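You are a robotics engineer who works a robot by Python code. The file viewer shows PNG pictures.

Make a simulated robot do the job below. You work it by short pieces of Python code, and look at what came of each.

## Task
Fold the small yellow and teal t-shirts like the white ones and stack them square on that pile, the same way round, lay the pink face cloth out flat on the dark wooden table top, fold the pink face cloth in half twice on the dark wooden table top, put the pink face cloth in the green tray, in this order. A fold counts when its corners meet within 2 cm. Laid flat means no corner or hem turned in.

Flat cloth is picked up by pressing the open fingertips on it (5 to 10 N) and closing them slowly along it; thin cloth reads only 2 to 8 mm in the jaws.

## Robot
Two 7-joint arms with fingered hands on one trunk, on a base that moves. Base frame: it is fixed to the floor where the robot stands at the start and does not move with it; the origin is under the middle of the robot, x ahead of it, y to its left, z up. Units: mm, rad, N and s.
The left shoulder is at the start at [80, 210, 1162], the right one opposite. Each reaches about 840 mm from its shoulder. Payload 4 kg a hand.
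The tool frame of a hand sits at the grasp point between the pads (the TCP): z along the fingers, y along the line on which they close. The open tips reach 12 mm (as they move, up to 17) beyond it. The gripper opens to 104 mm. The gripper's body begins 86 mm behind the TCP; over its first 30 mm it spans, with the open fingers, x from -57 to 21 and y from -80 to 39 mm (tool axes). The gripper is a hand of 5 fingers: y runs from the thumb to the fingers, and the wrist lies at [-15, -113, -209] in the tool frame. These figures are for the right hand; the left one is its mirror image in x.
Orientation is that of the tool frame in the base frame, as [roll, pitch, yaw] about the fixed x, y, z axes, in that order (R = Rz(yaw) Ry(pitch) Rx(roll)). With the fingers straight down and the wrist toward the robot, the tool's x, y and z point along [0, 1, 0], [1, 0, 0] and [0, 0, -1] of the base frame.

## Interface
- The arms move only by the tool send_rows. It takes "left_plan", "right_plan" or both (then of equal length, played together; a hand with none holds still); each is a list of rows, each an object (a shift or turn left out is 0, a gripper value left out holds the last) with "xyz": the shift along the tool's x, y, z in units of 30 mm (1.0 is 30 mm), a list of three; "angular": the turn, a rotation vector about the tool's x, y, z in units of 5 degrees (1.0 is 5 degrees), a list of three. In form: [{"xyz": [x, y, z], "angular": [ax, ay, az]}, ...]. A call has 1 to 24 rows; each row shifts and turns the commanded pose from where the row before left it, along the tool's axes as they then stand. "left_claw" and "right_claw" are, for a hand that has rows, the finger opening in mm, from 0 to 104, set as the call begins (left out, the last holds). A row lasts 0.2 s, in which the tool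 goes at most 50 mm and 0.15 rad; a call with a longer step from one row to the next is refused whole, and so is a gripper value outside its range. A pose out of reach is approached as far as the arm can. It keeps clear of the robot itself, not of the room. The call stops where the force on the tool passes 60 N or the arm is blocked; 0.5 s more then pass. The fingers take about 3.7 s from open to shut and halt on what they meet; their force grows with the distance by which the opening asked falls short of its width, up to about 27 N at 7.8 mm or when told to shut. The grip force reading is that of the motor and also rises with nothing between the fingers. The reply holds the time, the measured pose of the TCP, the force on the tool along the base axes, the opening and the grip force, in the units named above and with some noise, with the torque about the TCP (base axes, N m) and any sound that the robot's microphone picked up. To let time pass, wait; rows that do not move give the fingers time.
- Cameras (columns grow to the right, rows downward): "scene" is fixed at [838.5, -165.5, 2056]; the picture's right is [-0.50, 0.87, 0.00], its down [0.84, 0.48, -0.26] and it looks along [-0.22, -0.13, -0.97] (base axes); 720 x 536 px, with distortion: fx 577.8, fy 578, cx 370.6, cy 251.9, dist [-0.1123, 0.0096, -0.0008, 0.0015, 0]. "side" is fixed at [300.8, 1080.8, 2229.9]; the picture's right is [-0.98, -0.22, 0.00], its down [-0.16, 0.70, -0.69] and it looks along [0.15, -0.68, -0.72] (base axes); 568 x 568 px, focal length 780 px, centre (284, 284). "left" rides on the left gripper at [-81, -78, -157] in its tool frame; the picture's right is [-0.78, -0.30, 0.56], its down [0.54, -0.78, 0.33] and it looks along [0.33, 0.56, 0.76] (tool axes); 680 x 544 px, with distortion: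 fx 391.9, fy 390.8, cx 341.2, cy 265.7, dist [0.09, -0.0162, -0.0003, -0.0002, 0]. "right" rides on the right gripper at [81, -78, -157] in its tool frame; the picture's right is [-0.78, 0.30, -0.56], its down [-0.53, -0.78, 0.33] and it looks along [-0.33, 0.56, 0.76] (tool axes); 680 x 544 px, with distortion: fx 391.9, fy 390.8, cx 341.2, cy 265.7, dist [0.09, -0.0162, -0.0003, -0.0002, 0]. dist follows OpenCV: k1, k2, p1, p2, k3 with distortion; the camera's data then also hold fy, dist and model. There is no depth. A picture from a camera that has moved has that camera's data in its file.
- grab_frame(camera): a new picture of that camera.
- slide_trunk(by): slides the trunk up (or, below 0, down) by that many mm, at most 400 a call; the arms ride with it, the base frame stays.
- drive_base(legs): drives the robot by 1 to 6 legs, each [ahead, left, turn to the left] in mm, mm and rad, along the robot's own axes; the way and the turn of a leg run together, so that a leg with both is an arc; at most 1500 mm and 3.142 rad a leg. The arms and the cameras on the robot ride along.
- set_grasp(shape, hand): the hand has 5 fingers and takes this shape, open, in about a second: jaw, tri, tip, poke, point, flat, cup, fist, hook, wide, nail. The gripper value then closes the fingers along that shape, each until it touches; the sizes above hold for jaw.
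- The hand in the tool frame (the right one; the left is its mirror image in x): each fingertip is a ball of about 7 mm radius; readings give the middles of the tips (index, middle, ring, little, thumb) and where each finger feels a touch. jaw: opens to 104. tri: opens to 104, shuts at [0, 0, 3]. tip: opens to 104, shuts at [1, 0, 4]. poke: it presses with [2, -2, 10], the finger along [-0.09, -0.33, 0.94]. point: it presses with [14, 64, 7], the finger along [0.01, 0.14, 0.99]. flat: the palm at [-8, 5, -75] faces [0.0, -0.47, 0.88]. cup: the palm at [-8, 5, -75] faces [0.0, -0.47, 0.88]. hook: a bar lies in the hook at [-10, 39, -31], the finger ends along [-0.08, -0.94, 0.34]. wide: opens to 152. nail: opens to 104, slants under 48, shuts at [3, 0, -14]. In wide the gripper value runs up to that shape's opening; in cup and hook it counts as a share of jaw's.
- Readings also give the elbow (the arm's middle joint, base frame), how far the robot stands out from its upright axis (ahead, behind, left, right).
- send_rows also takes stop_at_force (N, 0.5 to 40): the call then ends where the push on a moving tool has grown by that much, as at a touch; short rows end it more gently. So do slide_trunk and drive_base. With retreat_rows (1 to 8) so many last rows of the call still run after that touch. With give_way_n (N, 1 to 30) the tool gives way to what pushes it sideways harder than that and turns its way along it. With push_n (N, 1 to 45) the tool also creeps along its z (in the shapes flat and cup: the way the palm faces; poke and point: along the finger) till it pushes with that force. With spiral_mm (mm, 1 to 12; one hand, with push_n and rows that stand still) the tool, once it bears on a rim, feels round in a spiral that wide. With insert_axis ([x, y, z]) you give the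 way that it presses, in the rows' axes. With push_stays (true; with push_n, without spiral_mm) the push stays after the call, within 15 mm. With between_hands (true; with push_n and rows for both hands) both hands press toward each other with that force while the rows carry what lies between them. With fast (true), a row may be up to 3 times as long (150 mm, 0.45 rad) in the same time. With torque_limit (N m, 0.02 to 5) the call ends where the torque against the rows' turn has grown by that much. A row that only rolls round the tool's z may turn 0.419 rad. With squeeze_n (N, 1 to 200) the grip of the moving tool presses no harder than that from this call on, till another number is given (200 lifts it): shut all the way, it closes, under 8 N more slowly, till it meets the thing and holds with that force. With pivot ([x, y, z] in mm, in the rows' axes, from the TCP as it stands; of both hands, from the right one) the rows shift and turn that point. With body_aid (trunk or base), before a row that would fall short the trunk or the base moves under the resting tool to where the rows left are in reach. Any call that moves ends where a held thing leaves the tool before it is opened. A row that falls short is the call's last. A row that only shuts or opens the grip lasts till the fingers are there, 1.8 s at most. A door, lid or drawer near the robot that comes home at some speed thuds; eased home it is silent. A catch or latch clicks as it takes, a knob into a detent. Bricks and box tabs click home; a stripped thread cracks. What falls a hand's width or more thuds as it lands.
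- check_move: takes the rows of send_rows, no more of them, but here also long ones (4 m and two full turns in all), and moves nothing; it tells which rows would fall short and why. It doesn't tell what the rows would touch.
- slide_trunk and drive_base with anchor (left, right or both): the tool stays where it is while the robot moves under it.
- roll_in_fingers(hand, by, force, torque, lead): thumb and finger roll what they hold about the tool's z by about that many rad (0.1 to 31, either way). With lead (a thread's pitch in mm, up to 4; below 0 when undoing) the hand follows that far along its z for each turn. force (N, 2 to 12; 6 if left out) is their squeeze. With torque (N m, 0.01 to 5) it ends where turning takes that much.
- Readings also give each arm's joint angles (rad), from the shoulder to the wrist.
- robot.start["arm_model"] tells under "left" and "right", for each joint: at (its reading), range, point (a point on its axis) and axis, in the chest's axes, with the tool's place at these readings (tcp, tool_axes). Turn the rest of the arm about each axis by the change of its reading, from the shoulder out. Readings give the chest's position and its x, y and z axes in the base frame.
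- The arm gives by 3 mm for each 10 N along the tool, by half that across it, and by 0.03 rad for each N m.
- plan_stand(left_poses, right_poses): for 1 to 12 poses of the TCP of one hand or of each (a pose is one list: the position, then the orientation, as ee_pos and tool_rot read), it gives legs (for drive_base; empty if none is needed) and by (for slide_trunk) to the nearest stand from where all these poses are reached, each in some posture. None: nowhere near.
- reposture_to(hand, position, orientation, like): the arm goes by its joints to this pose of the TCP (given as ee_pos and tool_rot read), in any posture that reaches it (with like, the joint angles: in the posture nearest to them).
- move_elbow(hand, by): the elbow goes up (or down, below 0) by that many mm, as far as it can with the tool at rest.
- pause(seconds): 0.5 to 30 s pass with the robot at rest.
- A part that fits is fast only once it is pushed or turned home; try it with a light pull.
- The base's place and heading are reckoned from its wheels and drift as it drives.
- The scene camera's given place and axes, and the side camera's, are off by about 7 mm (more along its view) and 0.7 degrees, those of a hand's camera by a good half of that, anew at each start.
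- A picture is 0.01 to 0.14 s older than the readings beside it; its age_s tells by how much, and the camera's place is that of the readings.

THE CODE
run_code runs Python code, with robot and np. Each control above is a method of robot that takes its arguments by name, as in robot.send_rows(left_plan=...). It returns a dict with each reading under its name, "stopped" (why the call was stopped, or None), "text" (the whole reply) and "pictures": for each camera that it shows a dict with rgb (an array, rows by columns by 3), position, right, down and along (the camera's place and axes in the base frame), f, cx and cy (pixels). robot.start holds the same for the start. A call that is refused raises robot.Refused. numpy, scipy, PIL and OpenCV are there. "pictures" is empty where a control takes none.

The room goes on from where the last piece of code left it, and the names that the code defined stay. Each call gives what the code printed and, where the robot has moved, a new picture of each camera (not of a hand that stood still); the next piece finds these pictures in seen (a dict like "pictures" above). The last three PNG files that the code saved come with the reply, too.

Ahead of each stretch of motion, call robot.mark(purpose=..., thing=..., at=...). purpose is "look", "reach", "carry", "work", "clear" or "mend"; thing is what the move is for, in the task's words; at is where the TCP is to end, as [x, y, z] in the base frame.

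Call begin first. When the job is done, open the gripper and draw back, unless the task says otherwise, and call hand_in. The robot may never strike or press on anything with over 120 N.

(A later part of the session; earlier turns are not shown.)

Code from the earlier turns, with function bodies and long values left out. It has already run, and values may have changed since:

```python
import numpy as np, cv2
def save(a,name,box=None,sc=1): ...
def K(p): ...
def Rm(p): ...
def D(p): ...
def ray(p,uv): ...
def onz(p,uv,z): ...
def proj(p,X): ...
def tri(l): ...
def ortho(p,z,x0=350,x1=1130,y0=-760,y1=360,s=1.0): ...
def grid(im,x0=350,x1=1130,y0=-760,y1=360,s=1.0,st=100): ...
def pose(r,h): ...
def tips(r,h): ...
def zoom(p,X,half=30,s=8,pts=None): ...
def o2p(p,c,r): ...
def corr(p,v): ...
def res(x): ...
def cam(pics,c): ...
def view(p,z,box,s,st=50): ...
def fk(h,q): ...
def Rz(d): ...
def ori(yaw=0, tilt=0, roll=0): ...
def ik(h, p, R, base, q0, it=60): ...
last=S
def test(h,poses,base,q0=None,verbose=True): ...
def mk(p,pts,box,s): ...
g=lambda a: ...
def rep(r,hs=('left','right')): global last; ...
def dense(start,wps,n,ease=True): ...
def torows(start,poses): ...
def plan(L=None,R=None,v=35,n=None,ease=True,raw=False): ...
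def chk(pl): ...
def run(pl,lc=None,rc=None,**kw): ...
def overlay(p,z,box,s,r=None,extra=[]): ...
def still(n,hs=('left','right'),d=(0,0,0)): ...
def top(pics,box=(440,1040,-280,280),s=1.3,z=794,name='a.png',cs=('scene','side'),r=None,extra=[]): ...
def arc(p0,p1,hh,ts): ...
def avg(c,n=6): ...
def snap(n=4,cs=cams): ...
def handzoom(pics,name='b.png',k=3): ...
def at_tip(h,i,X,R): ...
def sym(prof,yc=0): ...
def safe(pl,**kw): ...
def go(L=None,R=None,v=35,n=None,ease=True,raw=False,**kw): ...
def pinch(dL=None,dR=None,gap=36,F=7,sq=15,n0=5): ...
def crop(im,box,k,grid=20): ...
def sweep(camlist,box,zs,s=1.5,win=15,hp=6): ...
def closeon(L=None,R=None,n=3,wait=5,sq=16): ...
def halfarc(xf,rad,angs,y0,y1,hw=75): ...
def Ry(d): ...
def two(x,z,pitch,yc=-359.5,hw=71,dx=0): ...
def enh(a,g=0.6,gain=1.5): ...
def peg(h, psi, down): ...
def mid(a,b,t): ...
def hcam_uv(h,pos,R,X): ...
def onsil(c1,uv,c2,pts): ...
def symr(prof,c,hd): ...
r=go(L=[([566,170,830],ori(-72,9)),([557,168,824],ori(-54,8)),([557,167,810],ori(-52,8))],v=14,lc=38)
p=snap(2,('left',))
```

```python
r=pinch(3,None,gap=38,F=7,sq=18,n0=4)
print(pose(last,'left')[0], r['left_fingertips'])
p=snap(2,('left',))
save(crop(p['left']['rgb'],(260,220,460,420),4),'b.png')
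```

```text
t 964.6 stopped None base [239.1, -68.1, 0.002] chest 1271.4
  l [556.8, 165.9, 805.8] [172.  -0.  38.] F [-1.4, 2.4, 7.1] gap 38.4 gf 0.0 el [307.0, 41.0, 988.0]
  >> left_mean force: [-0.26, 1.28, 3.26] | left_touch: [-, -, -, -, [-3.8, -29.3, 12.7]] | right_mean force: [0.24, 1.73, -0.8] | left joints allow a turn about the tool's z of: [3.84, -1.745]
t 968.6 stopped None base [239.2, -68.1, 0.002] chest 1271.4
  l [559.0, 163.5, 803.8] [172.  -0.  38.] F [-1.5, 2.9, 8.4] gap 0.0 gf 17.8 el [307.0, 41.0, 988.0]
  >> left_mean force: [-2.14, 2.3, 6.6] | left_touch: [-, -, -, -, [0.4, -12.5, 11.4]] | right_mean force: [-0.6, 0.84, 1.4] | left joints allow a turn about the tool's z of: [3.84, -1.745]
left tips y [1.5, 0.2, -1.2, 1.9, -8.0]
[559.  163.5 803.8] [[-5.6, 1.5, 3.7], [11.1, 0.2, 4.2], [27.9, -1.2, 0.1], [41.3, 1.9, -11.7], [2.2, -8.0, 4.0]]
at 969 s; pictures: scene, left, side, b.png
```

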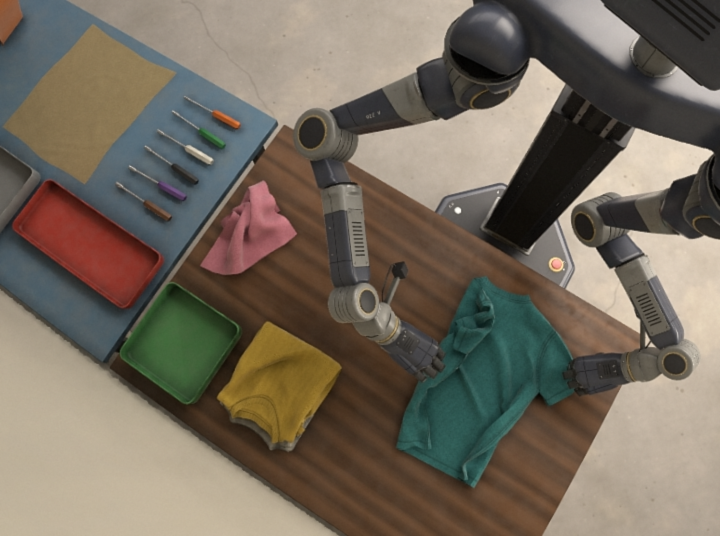

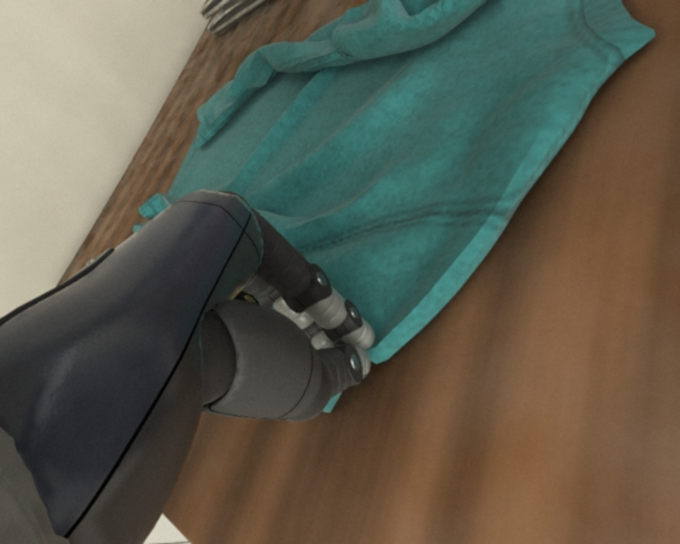

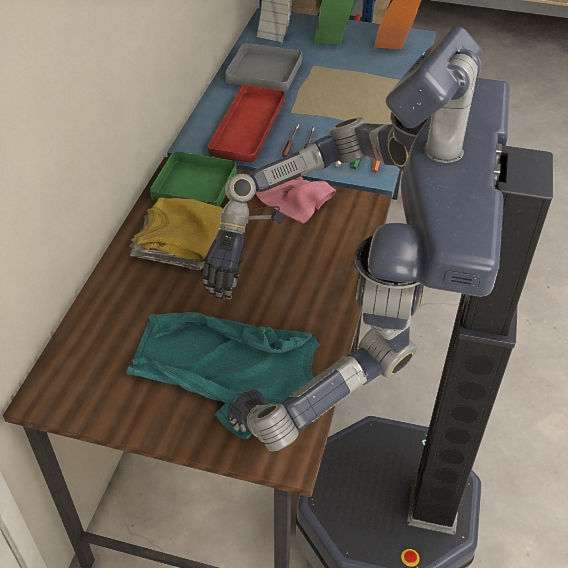

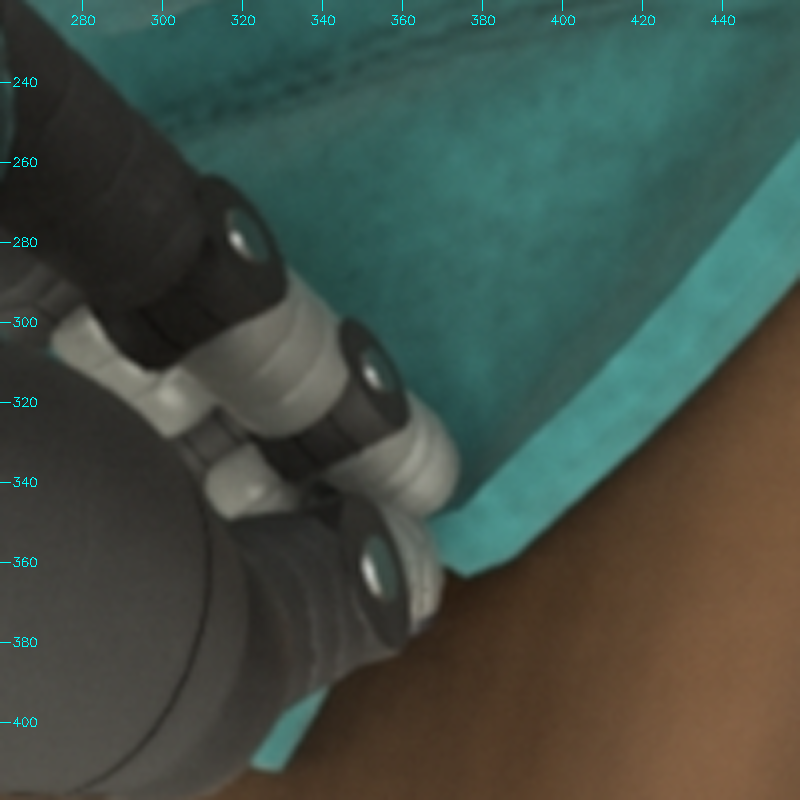

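```python
robot.mark(purpose='work',thing='teal t-shirt left sleeve',at=[574,-66,832])
W=[([559,156,838],ori(-56,8)),([561,128,880],ori(-68,8)),([564,85,906],ori(-82,6)),([567,38,908],ori(-96,4))]
r=go(L=W,v=24)
print(r['left_fingertips'])
```

```text
t 971.8 stopped None base [239.2, -68.1, 0.002] chest 1271.9
  l [567.5, 38.8, 905.2] [176.   0.  -6.] F [-0.8, 0.8, -1.0] gap 0.0 gf 17.7 el [324.0, 199.0, 977.0]
  >> left joints allow a turn about the tool's z of: [2.967, -1.047]
[[-5.7, 0.7, 3.7], [10.4, 2.3, 5.5], [27.9, -1.2, 0.1], [41.3, 1.9, -11.7], [3.5, -6.1, 3.1]]
at 972 s; pictures: scene, left, side
```

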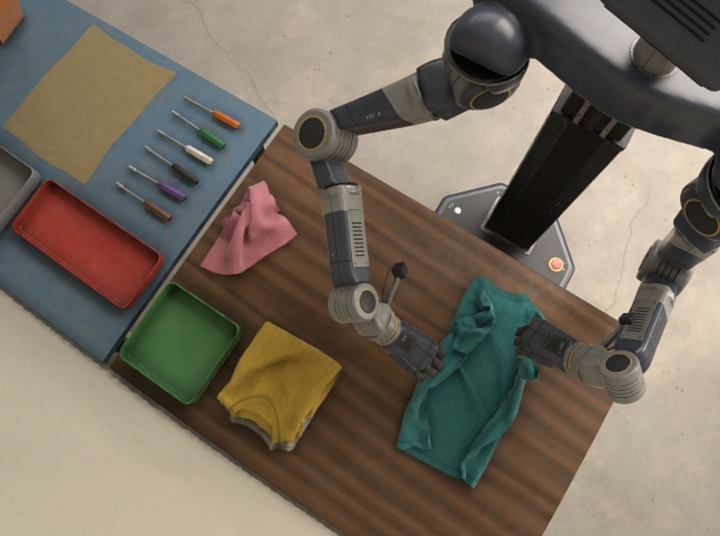

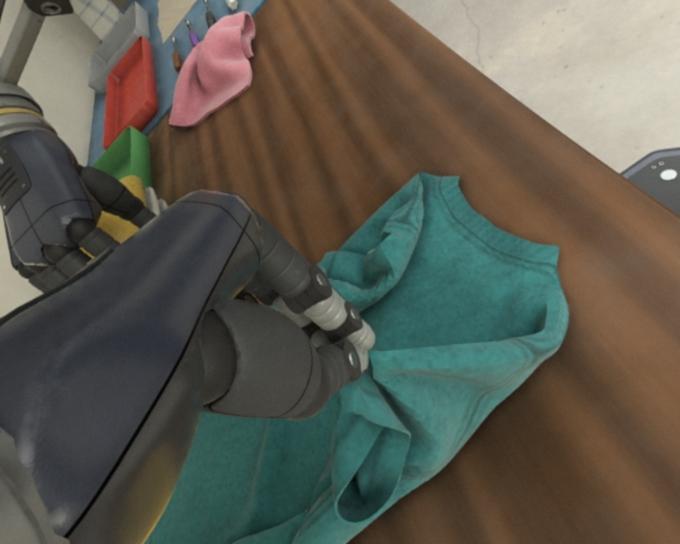

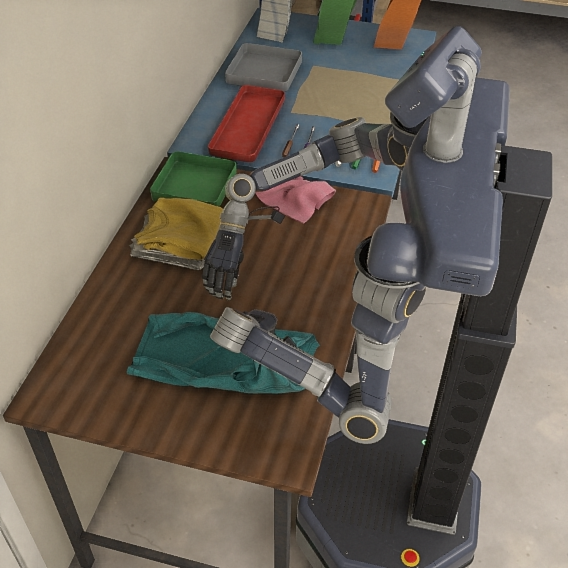

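```python
W=[([571,-5,896],ori(-108,2)),([574,-42,868],ori(-118,-2)),([576,-62,840],ori(-124,-5))]
r=go(L=W,v=20)
print(r['left_fingertips'])
p=snap(3)
top(p,box=(420,960,-220,280),s=1.5,z=800,name='a.png',r=last)
```

```text
t 973.9 stopped None base [239.2, -68.1, 0.002] chest 1271.9
  l [576.1, -62.6, 839.4] [-175.    0.  -34.] F [-1.4, 0.0, 0.3] gap 0.0 gf 18.7 el [434.0, 220.0, 1007.0]
  >> left joints allow a turn about the tool's z of: [2.443, -1.047]
[[-5.7, 0.7, 3.7], [10.4, 2.3, 5.5], [27.9, -1.2, 0.1], [41.3, 1.9, -11.7], [3.5, -6.1, 3.1]]
at 974 s; pictures: scene, left, side, a.png
```

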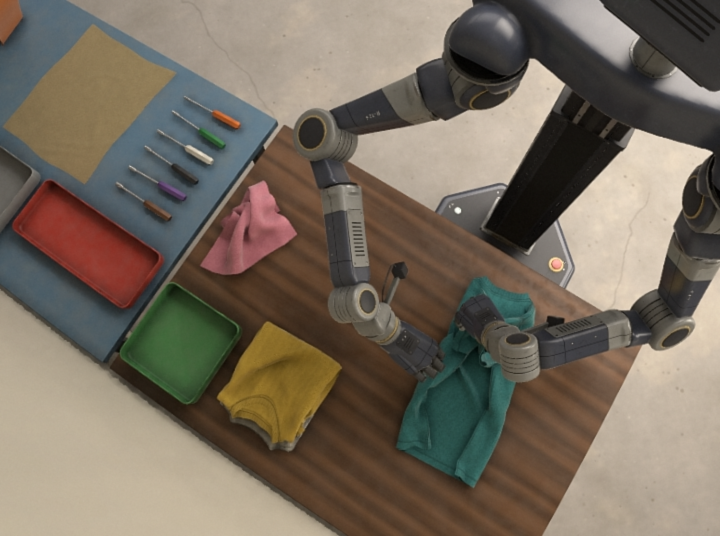

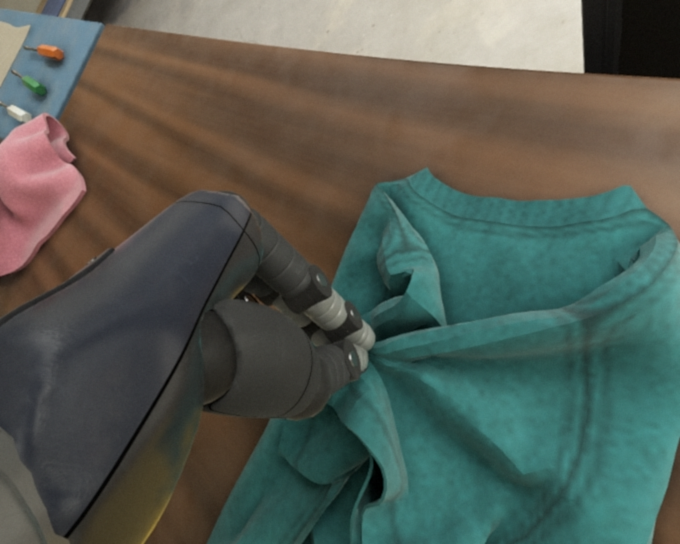

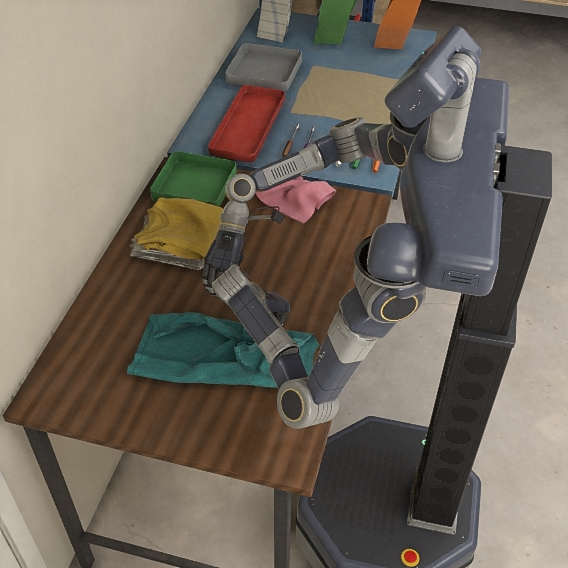

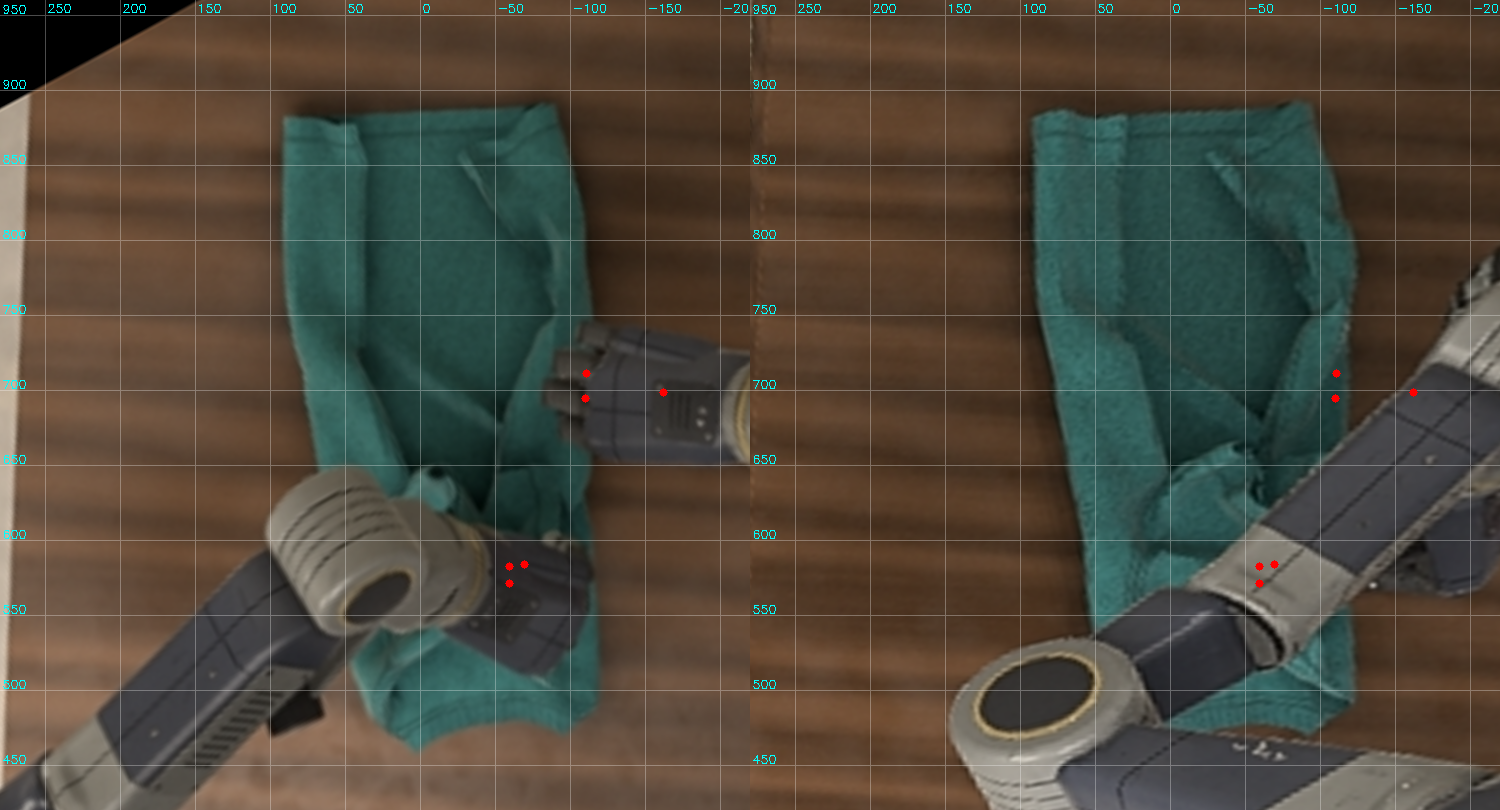

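```python
r=go(L=[([581,-66,828],ori(-124,-5))],v=8)
robot.mark(purpose='clear',thing='teal t-shirt left sleeve',at=[560,110,910])
r=go(L=[([580,-68,830],None)],n=5,lc=36)
r=go(L=[([578,-72,862],ori(-122,-3)),([570,-30,905],ori(-105,3)),([555,110,915],ori(-70,8))],v=30)
p=snap(3)
top(p,box=(420,960,-220,280),s=1.5,z=800,name='a.png',r=last)
```

```text
t 975.2 stopped None base [239.2, -68.1, 0.002] chest 1271.9
  l [580.7, -66.1, 828.2] [-175.   -0.  -34.] F [-1.5, -0.1, 1.2] gap 0.0 gf 18.1 el [434.0, 218.0, 1006.0]
  >> left joints allow a turn about the tool's z of: [2.443, -1.047]
t 977.3 stopped None base [239.2, -68.1, 0.002] chest 1271.9
  l [580.2, -67.4, 830.0] [-175.   -0.  -34.] F [-0.7, -0.2, -0.2] gap 35.7 gf 0.1 el [434.0, 218.0, 1006.0]
  >> left joints allow a turn about the tool's z of: [2.443, -1.047]
t 979.9 stopped None base [239.2, -68.1, 0.002] chest 1271.1
  l [555.0, 109.7, 915.7] [172.   0.  20.] F [-0.9, -2.1, 0.0] gap 35.7 gf 0.0 el [293.0, 101.0, 974.0]
  >> left joints allow a turn about the tool's z of: [0.0, -1.745]
at 980 s; pictures: scene, left, side, a.png
```

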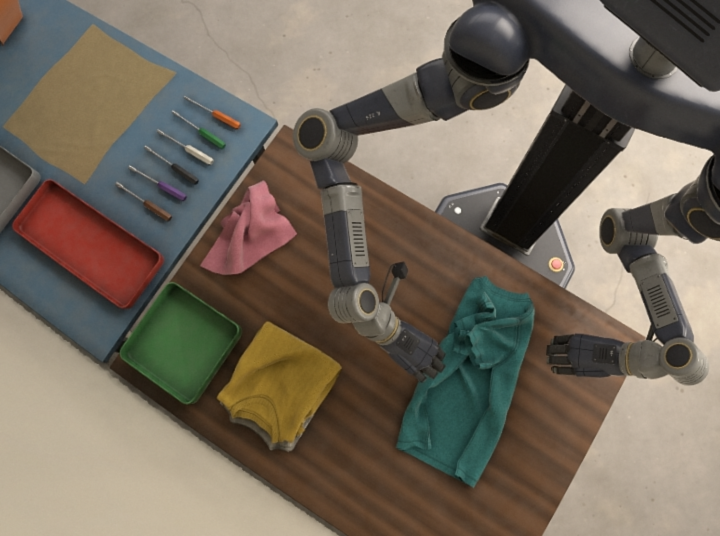

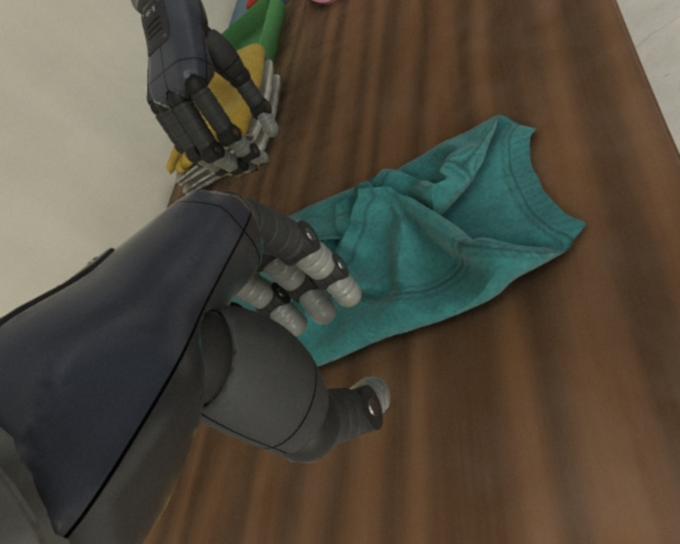

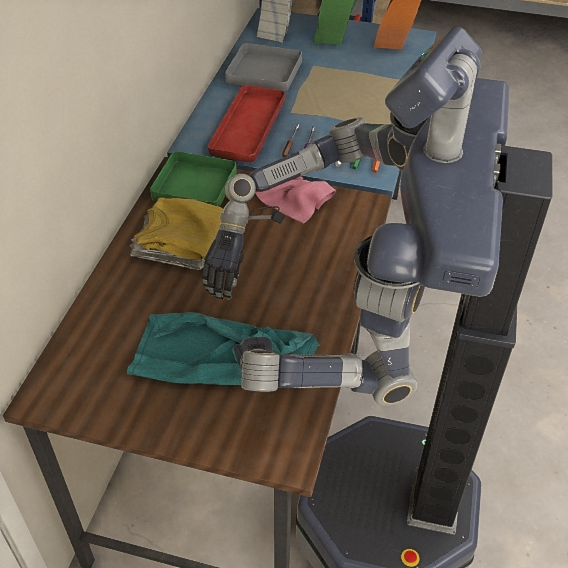

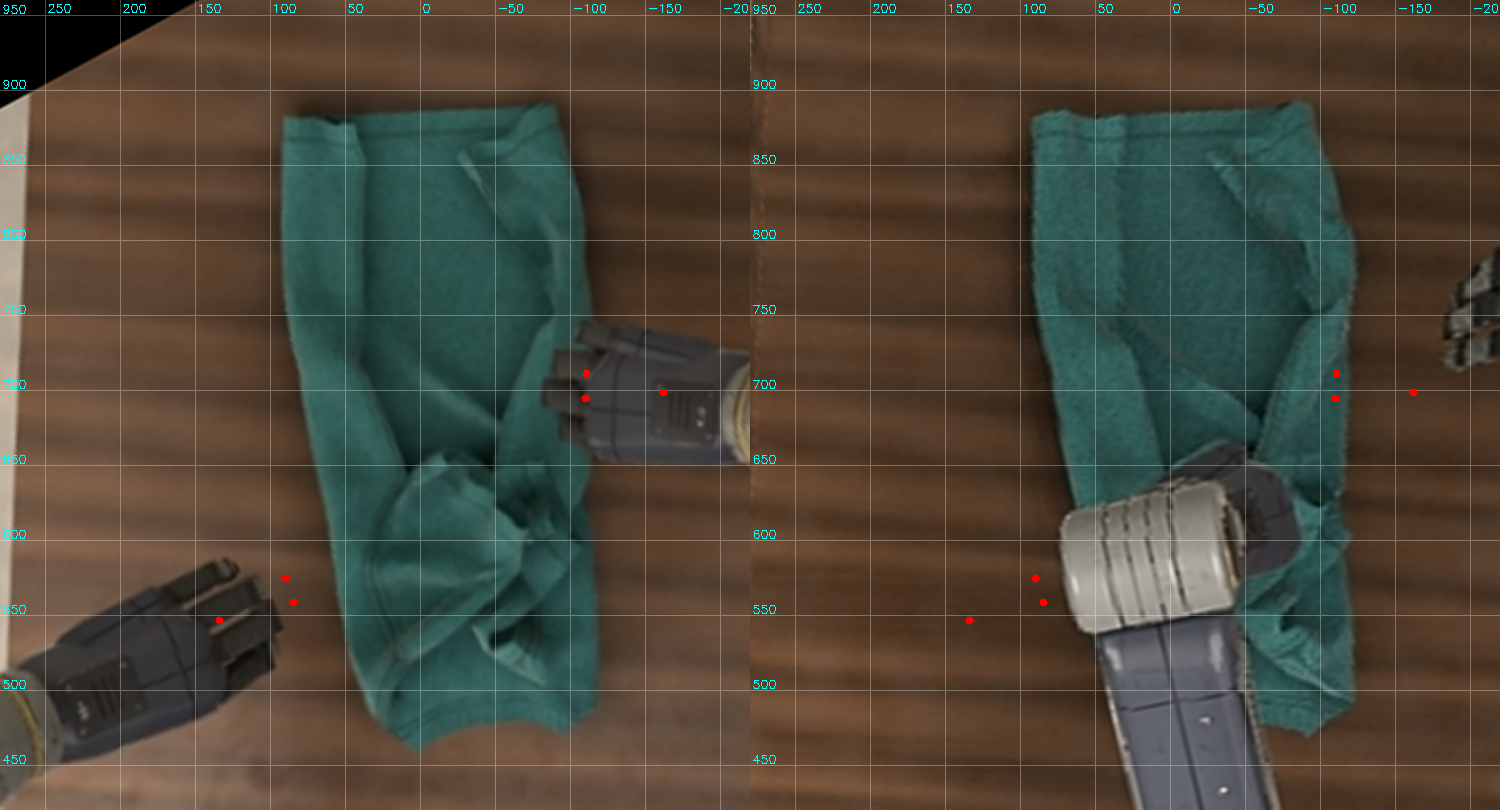

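```python
p=snap(6)
a=overlay(cam(p,'scene'),805,(680,900,-150,20),4,None,[]); b=overlay(cam(p,'side'),805,(680,900,-150,20),4,None,[])
save(enh(np.hstack([a,b]),0.8,1.3),'a.png')
print(proj(cam(p,'side'),np.array([780,-95,810.])),proj(cam(p,'scene'),np.array([780,-95,810.])))
save(enh(crop(p['side']['rgb'],(120,295,260,395),8),0.8,1.3),'b.png')
```

```text
[[193.60439769 318.38334311]] [[419.22931395 399.01669594]]
at 980 s; pictures: a.png, b.png
```

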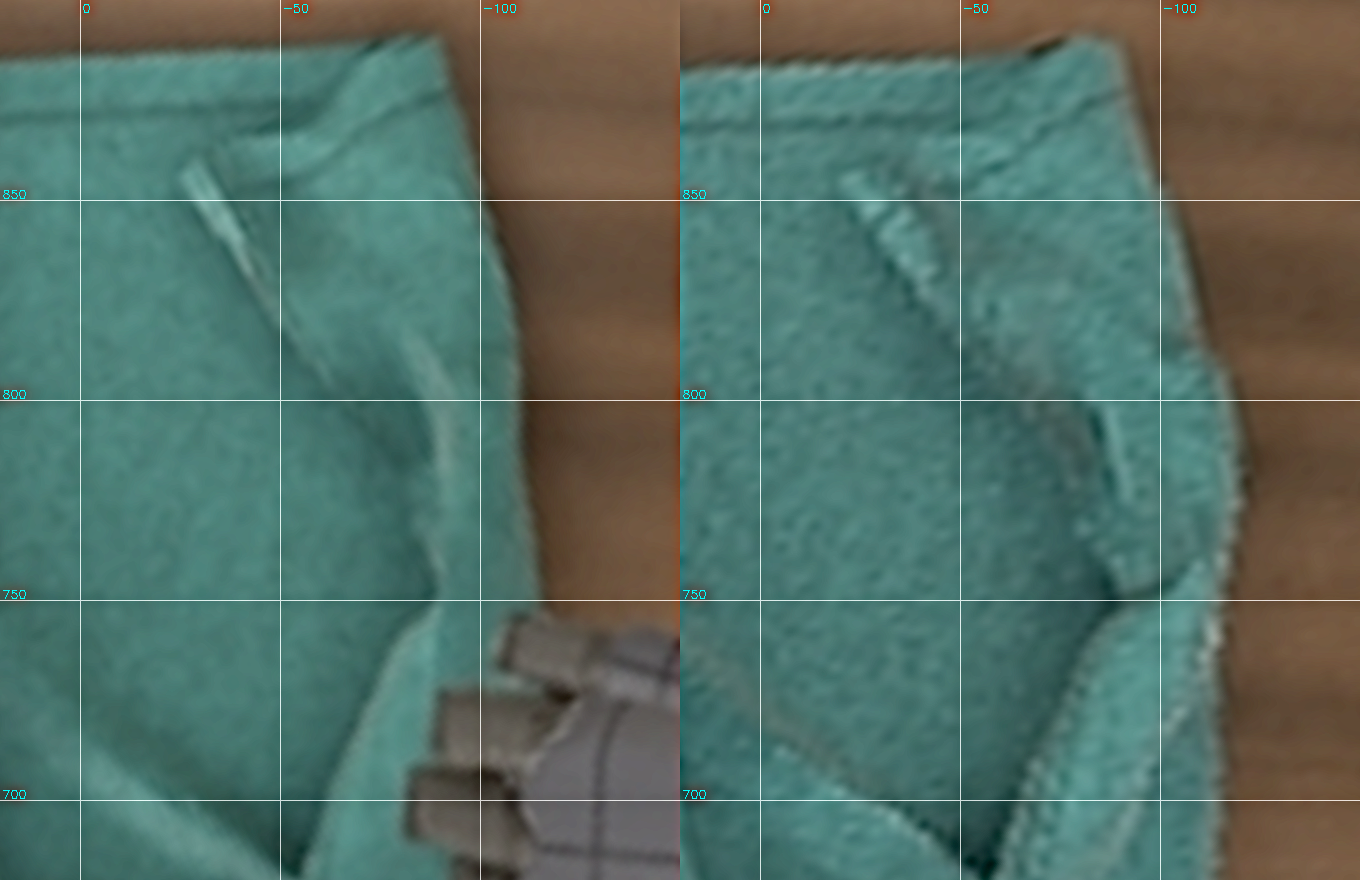

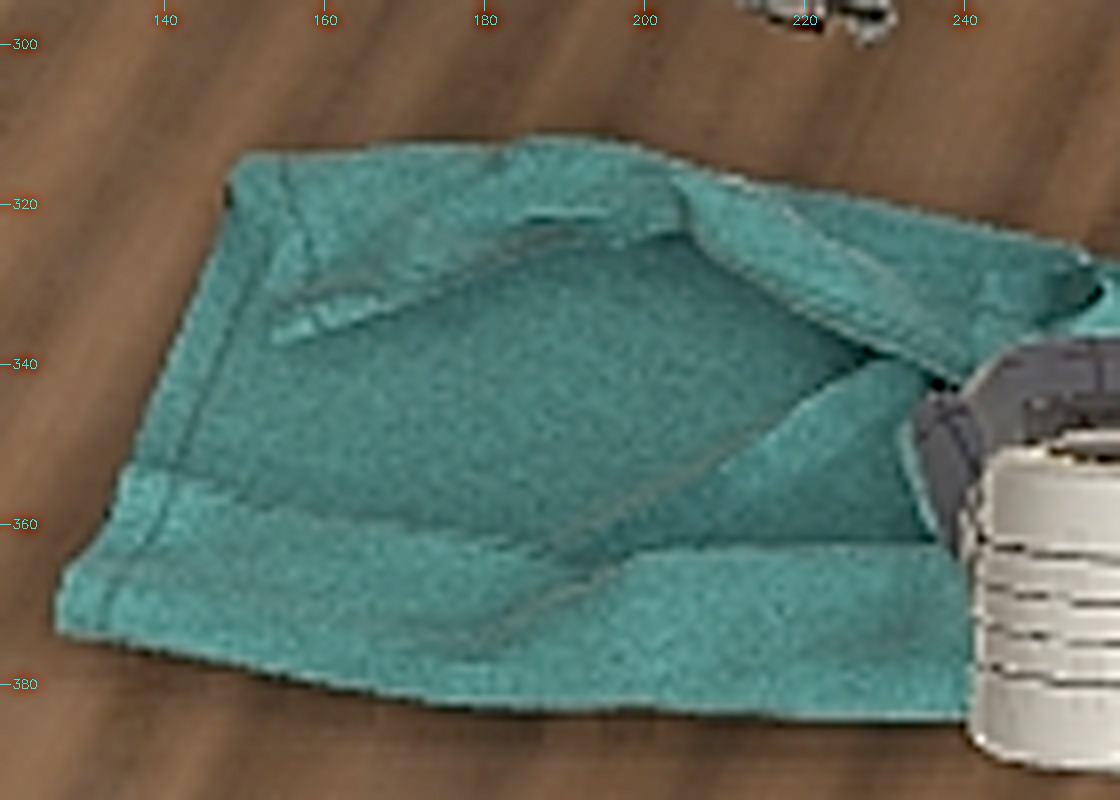

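```python
robot.mark(purpose='reach',thing='teal t-shirt right flap',at=[768,-92,822])
r=go(R=[([752,-100,868],ori(92,4)),([767,-91,848],ori(94,2)),([768,-90,823],ori(94,2))],v=18,rc=40)
print(tips(r,'right').round())
p=snap(2,('right',))
save(crop(p['right']['rgb'],(220,220,420,420),4),'b.png')
```

```text
t 982.0 stopped None base [239.2, -68.1, 0.002] chest 1272.2
  r [768.4, -89.7, 823.1] [ 178.    0. -176.] F [-0.7, 1.2, 1.5] gap 40.5 gf 0.0 el [555.0, -377.0, 1117.0]
  >> right joints allow a turn about the tool's z of: [0.524, -0.524]
[[ 761.  -63.  821.]
 [ 778.  -62.  820.]
 [ 795.  -60.  825.]
 [ 810.  -58.  837.]
 [ 770. -116.  819.]]
at 982 s; pictures: scene, right, side, b.png
```

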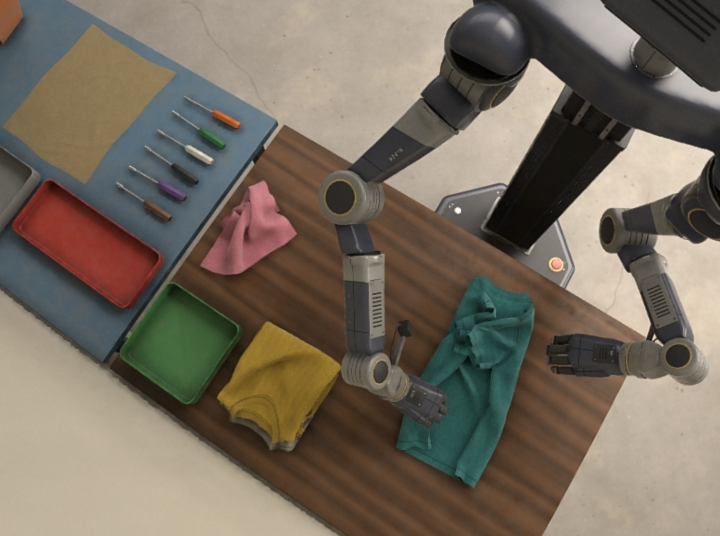

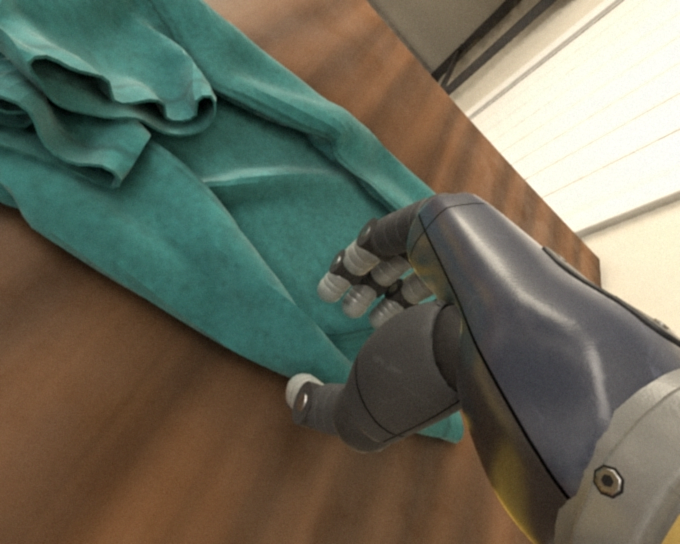

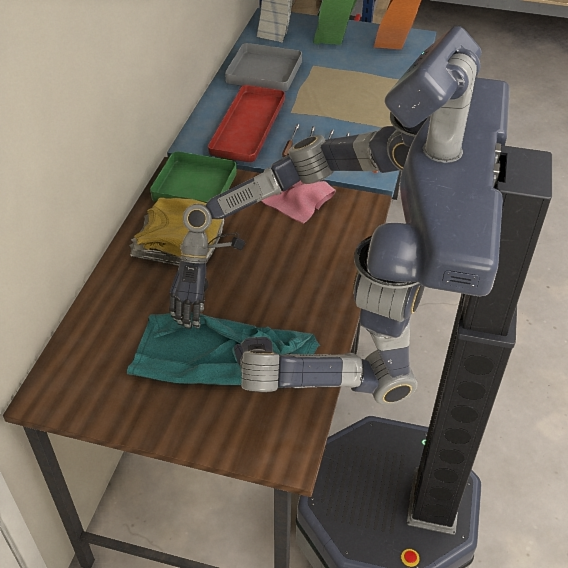

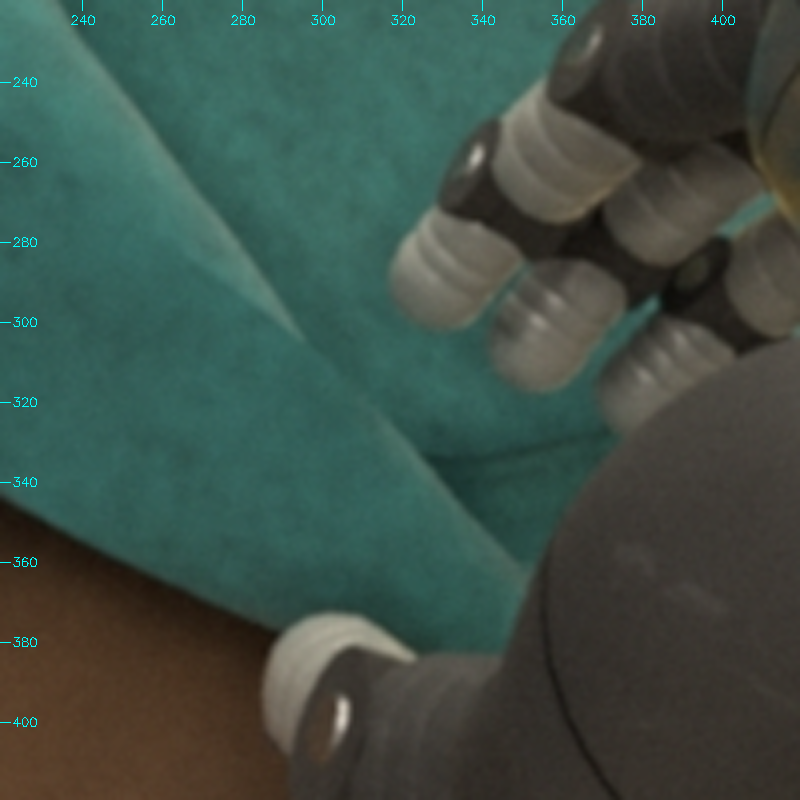

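```python
r=closeon(R=(0,-1,-6),n=3,wait=6,sq=14)
p=snap(2,('right',))
save(crop(p['right']['rgb'],(220,220,420,420),4),'b.png')
```

```text
t 984.2 stopped None base [239.2, -68.1, 0.002] chest 1272.2
  r [768.5, -90.9, 817.4] [ 178.    0. -176.] F [0.3, -0.1, 0.1] gap 0.0 gf 5.0 el [554.0, -375.0, 1115.0]
  >> left_mean force: [-0.79, -0.07, -0.04] | right_mean force: [0.47, -0.15, 0.08] | right joints allow a turn about the tool's z of: [0.524, -0.524]
right tips y [5.7, 2.8, -0.1, 2.0, -12.0]
at 984 s; pictures: scene, right, side, b.png
```

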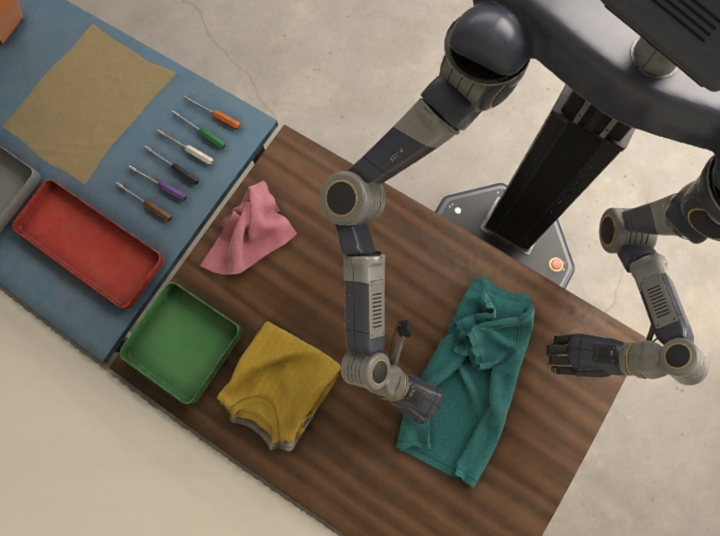

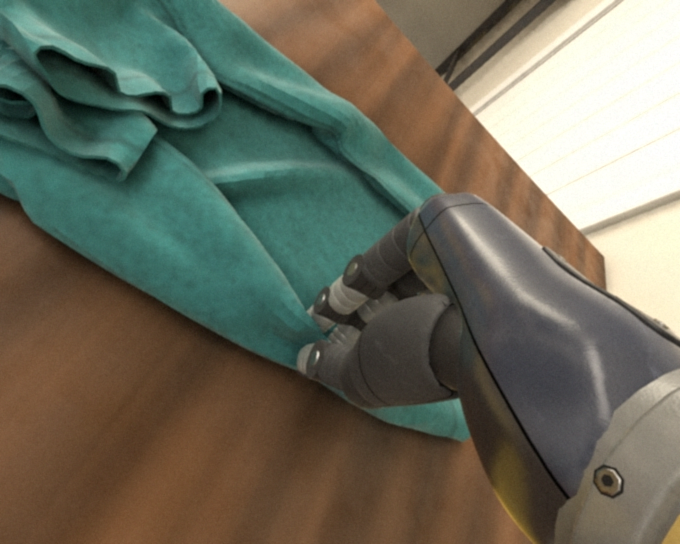

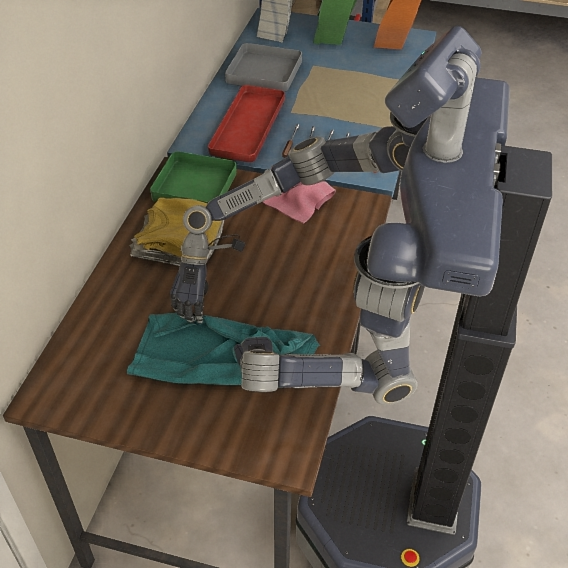

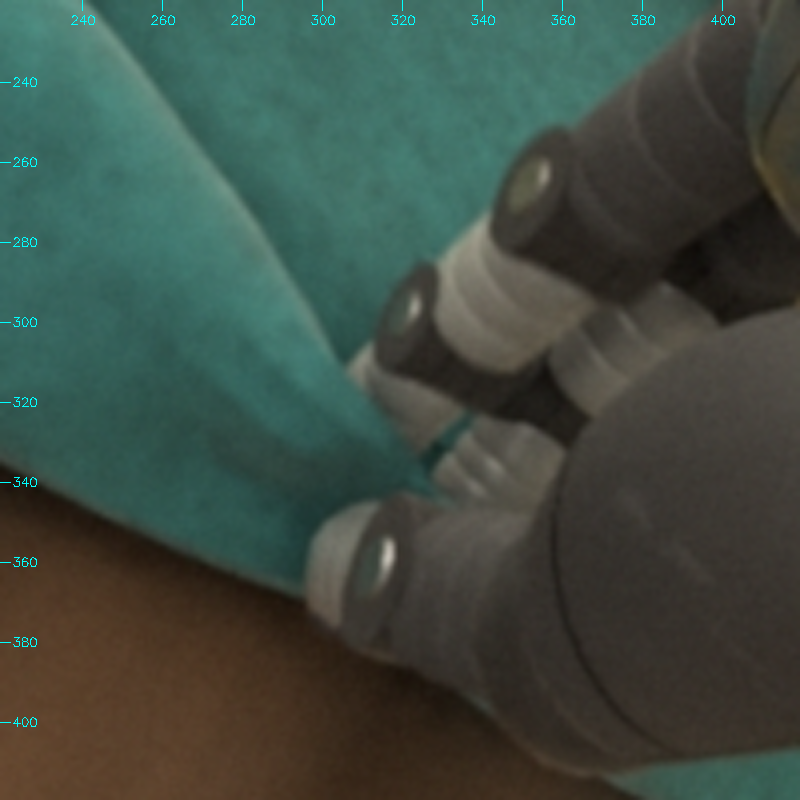

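```python
robot.mark(purpose='work',thing='teal t-shirt right flap',at=[766,-58,818])
r=go(R=[([768,-82,828],ori(94,-3)),([767,-68,828],ori(94,-9)),([766,-58,818],ori(94,-14))],v=10)
p=snap(3)
top(p,box=(420,960,-220,280),s=1.5,z=800,name='a.png',r=last)
```

```text
t 986.9 stopped None base [239.2, -68.1, 0.002] chest 1271.1
  r [765.5, -57.0, 817.2] [-166.    0. -176.] F [1.1, 2.0, 3.2] gap 0.0 gf 14.2 el [589.0, -322.0, 1151.0]
  >> right joints allow a turn about the tool's z of: [2.793, -0.524]
at 987 s; pictures: scene, right, side, a.png
```

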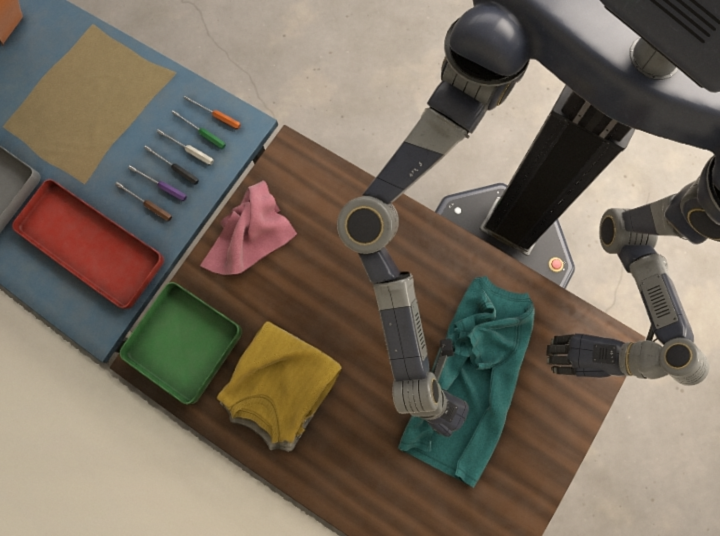

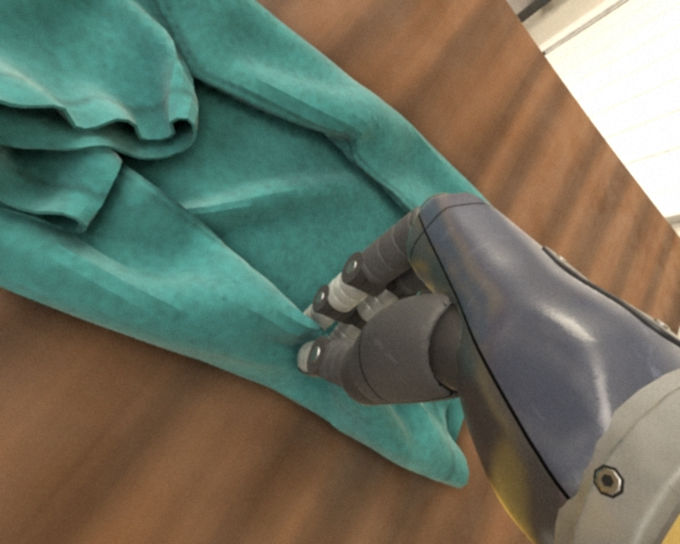

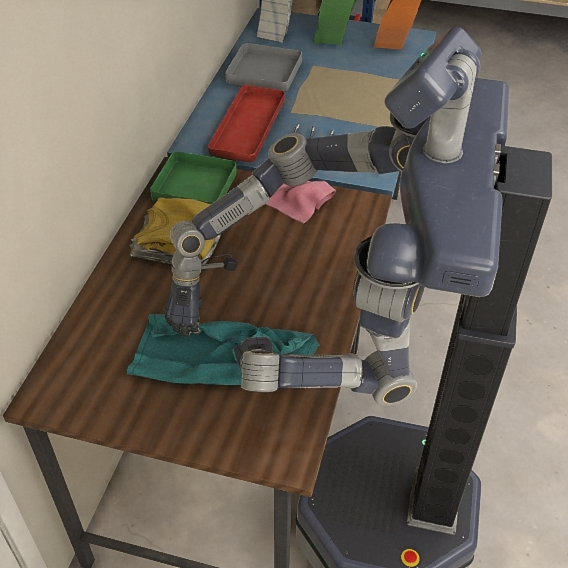

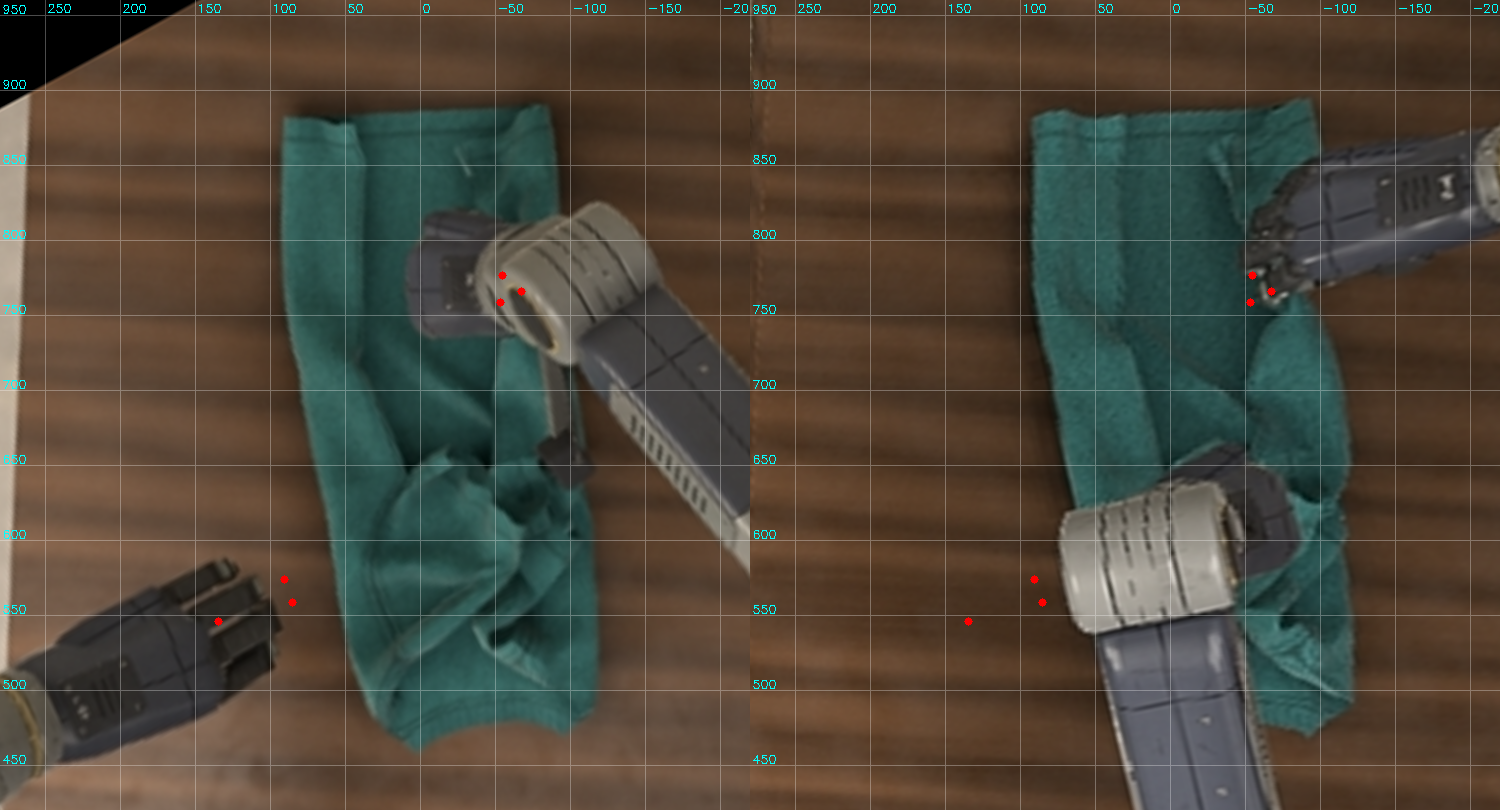

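```python
robot.mark(purpose='clear',thing='teal t-shirt right flap',at=[590,-165,900])
r=go(R=[([765,-50,823],ori(94,-12))],n=6,rc=38)
r=go(R=[([763,-48,856],ori(92,-8)),([715,-90,900],ori(78,0)),([575,-165,905],ori(58,8))],v=32)
p=snap(4)
top(p,box=(420,960,-220,280),s=1.5,z=800,name='a.png',r=last)
```

```text
t 988.3 stopped None base [239.2, -68.1, 0.002] chest 1271.1
  r [765.0, -50.6, 822.7] [-168.   -0. -176.] F [0.6, -0.6, 1.3] gap 38.4 gf 0.0 el [588.0, -323.0, 1149.0]
  >> right joints allow a turn about the tool's z of: [0.524, -0.524]
t 991.2 stopped None base [239.2, -68.1, 0.002] chest 1271.4
  r [574.6, -165.2, 903.6] [171.   0. 148.] F [1.9, 1.3, -1.0] gap 38.4 gf 0.1 el [354.0, -547.0, 1141.0]
  >> right joints allow a turn about the tool's z of: [2.094, -0.175]
at 991 s; pictures: scene, right, side, a.png
```

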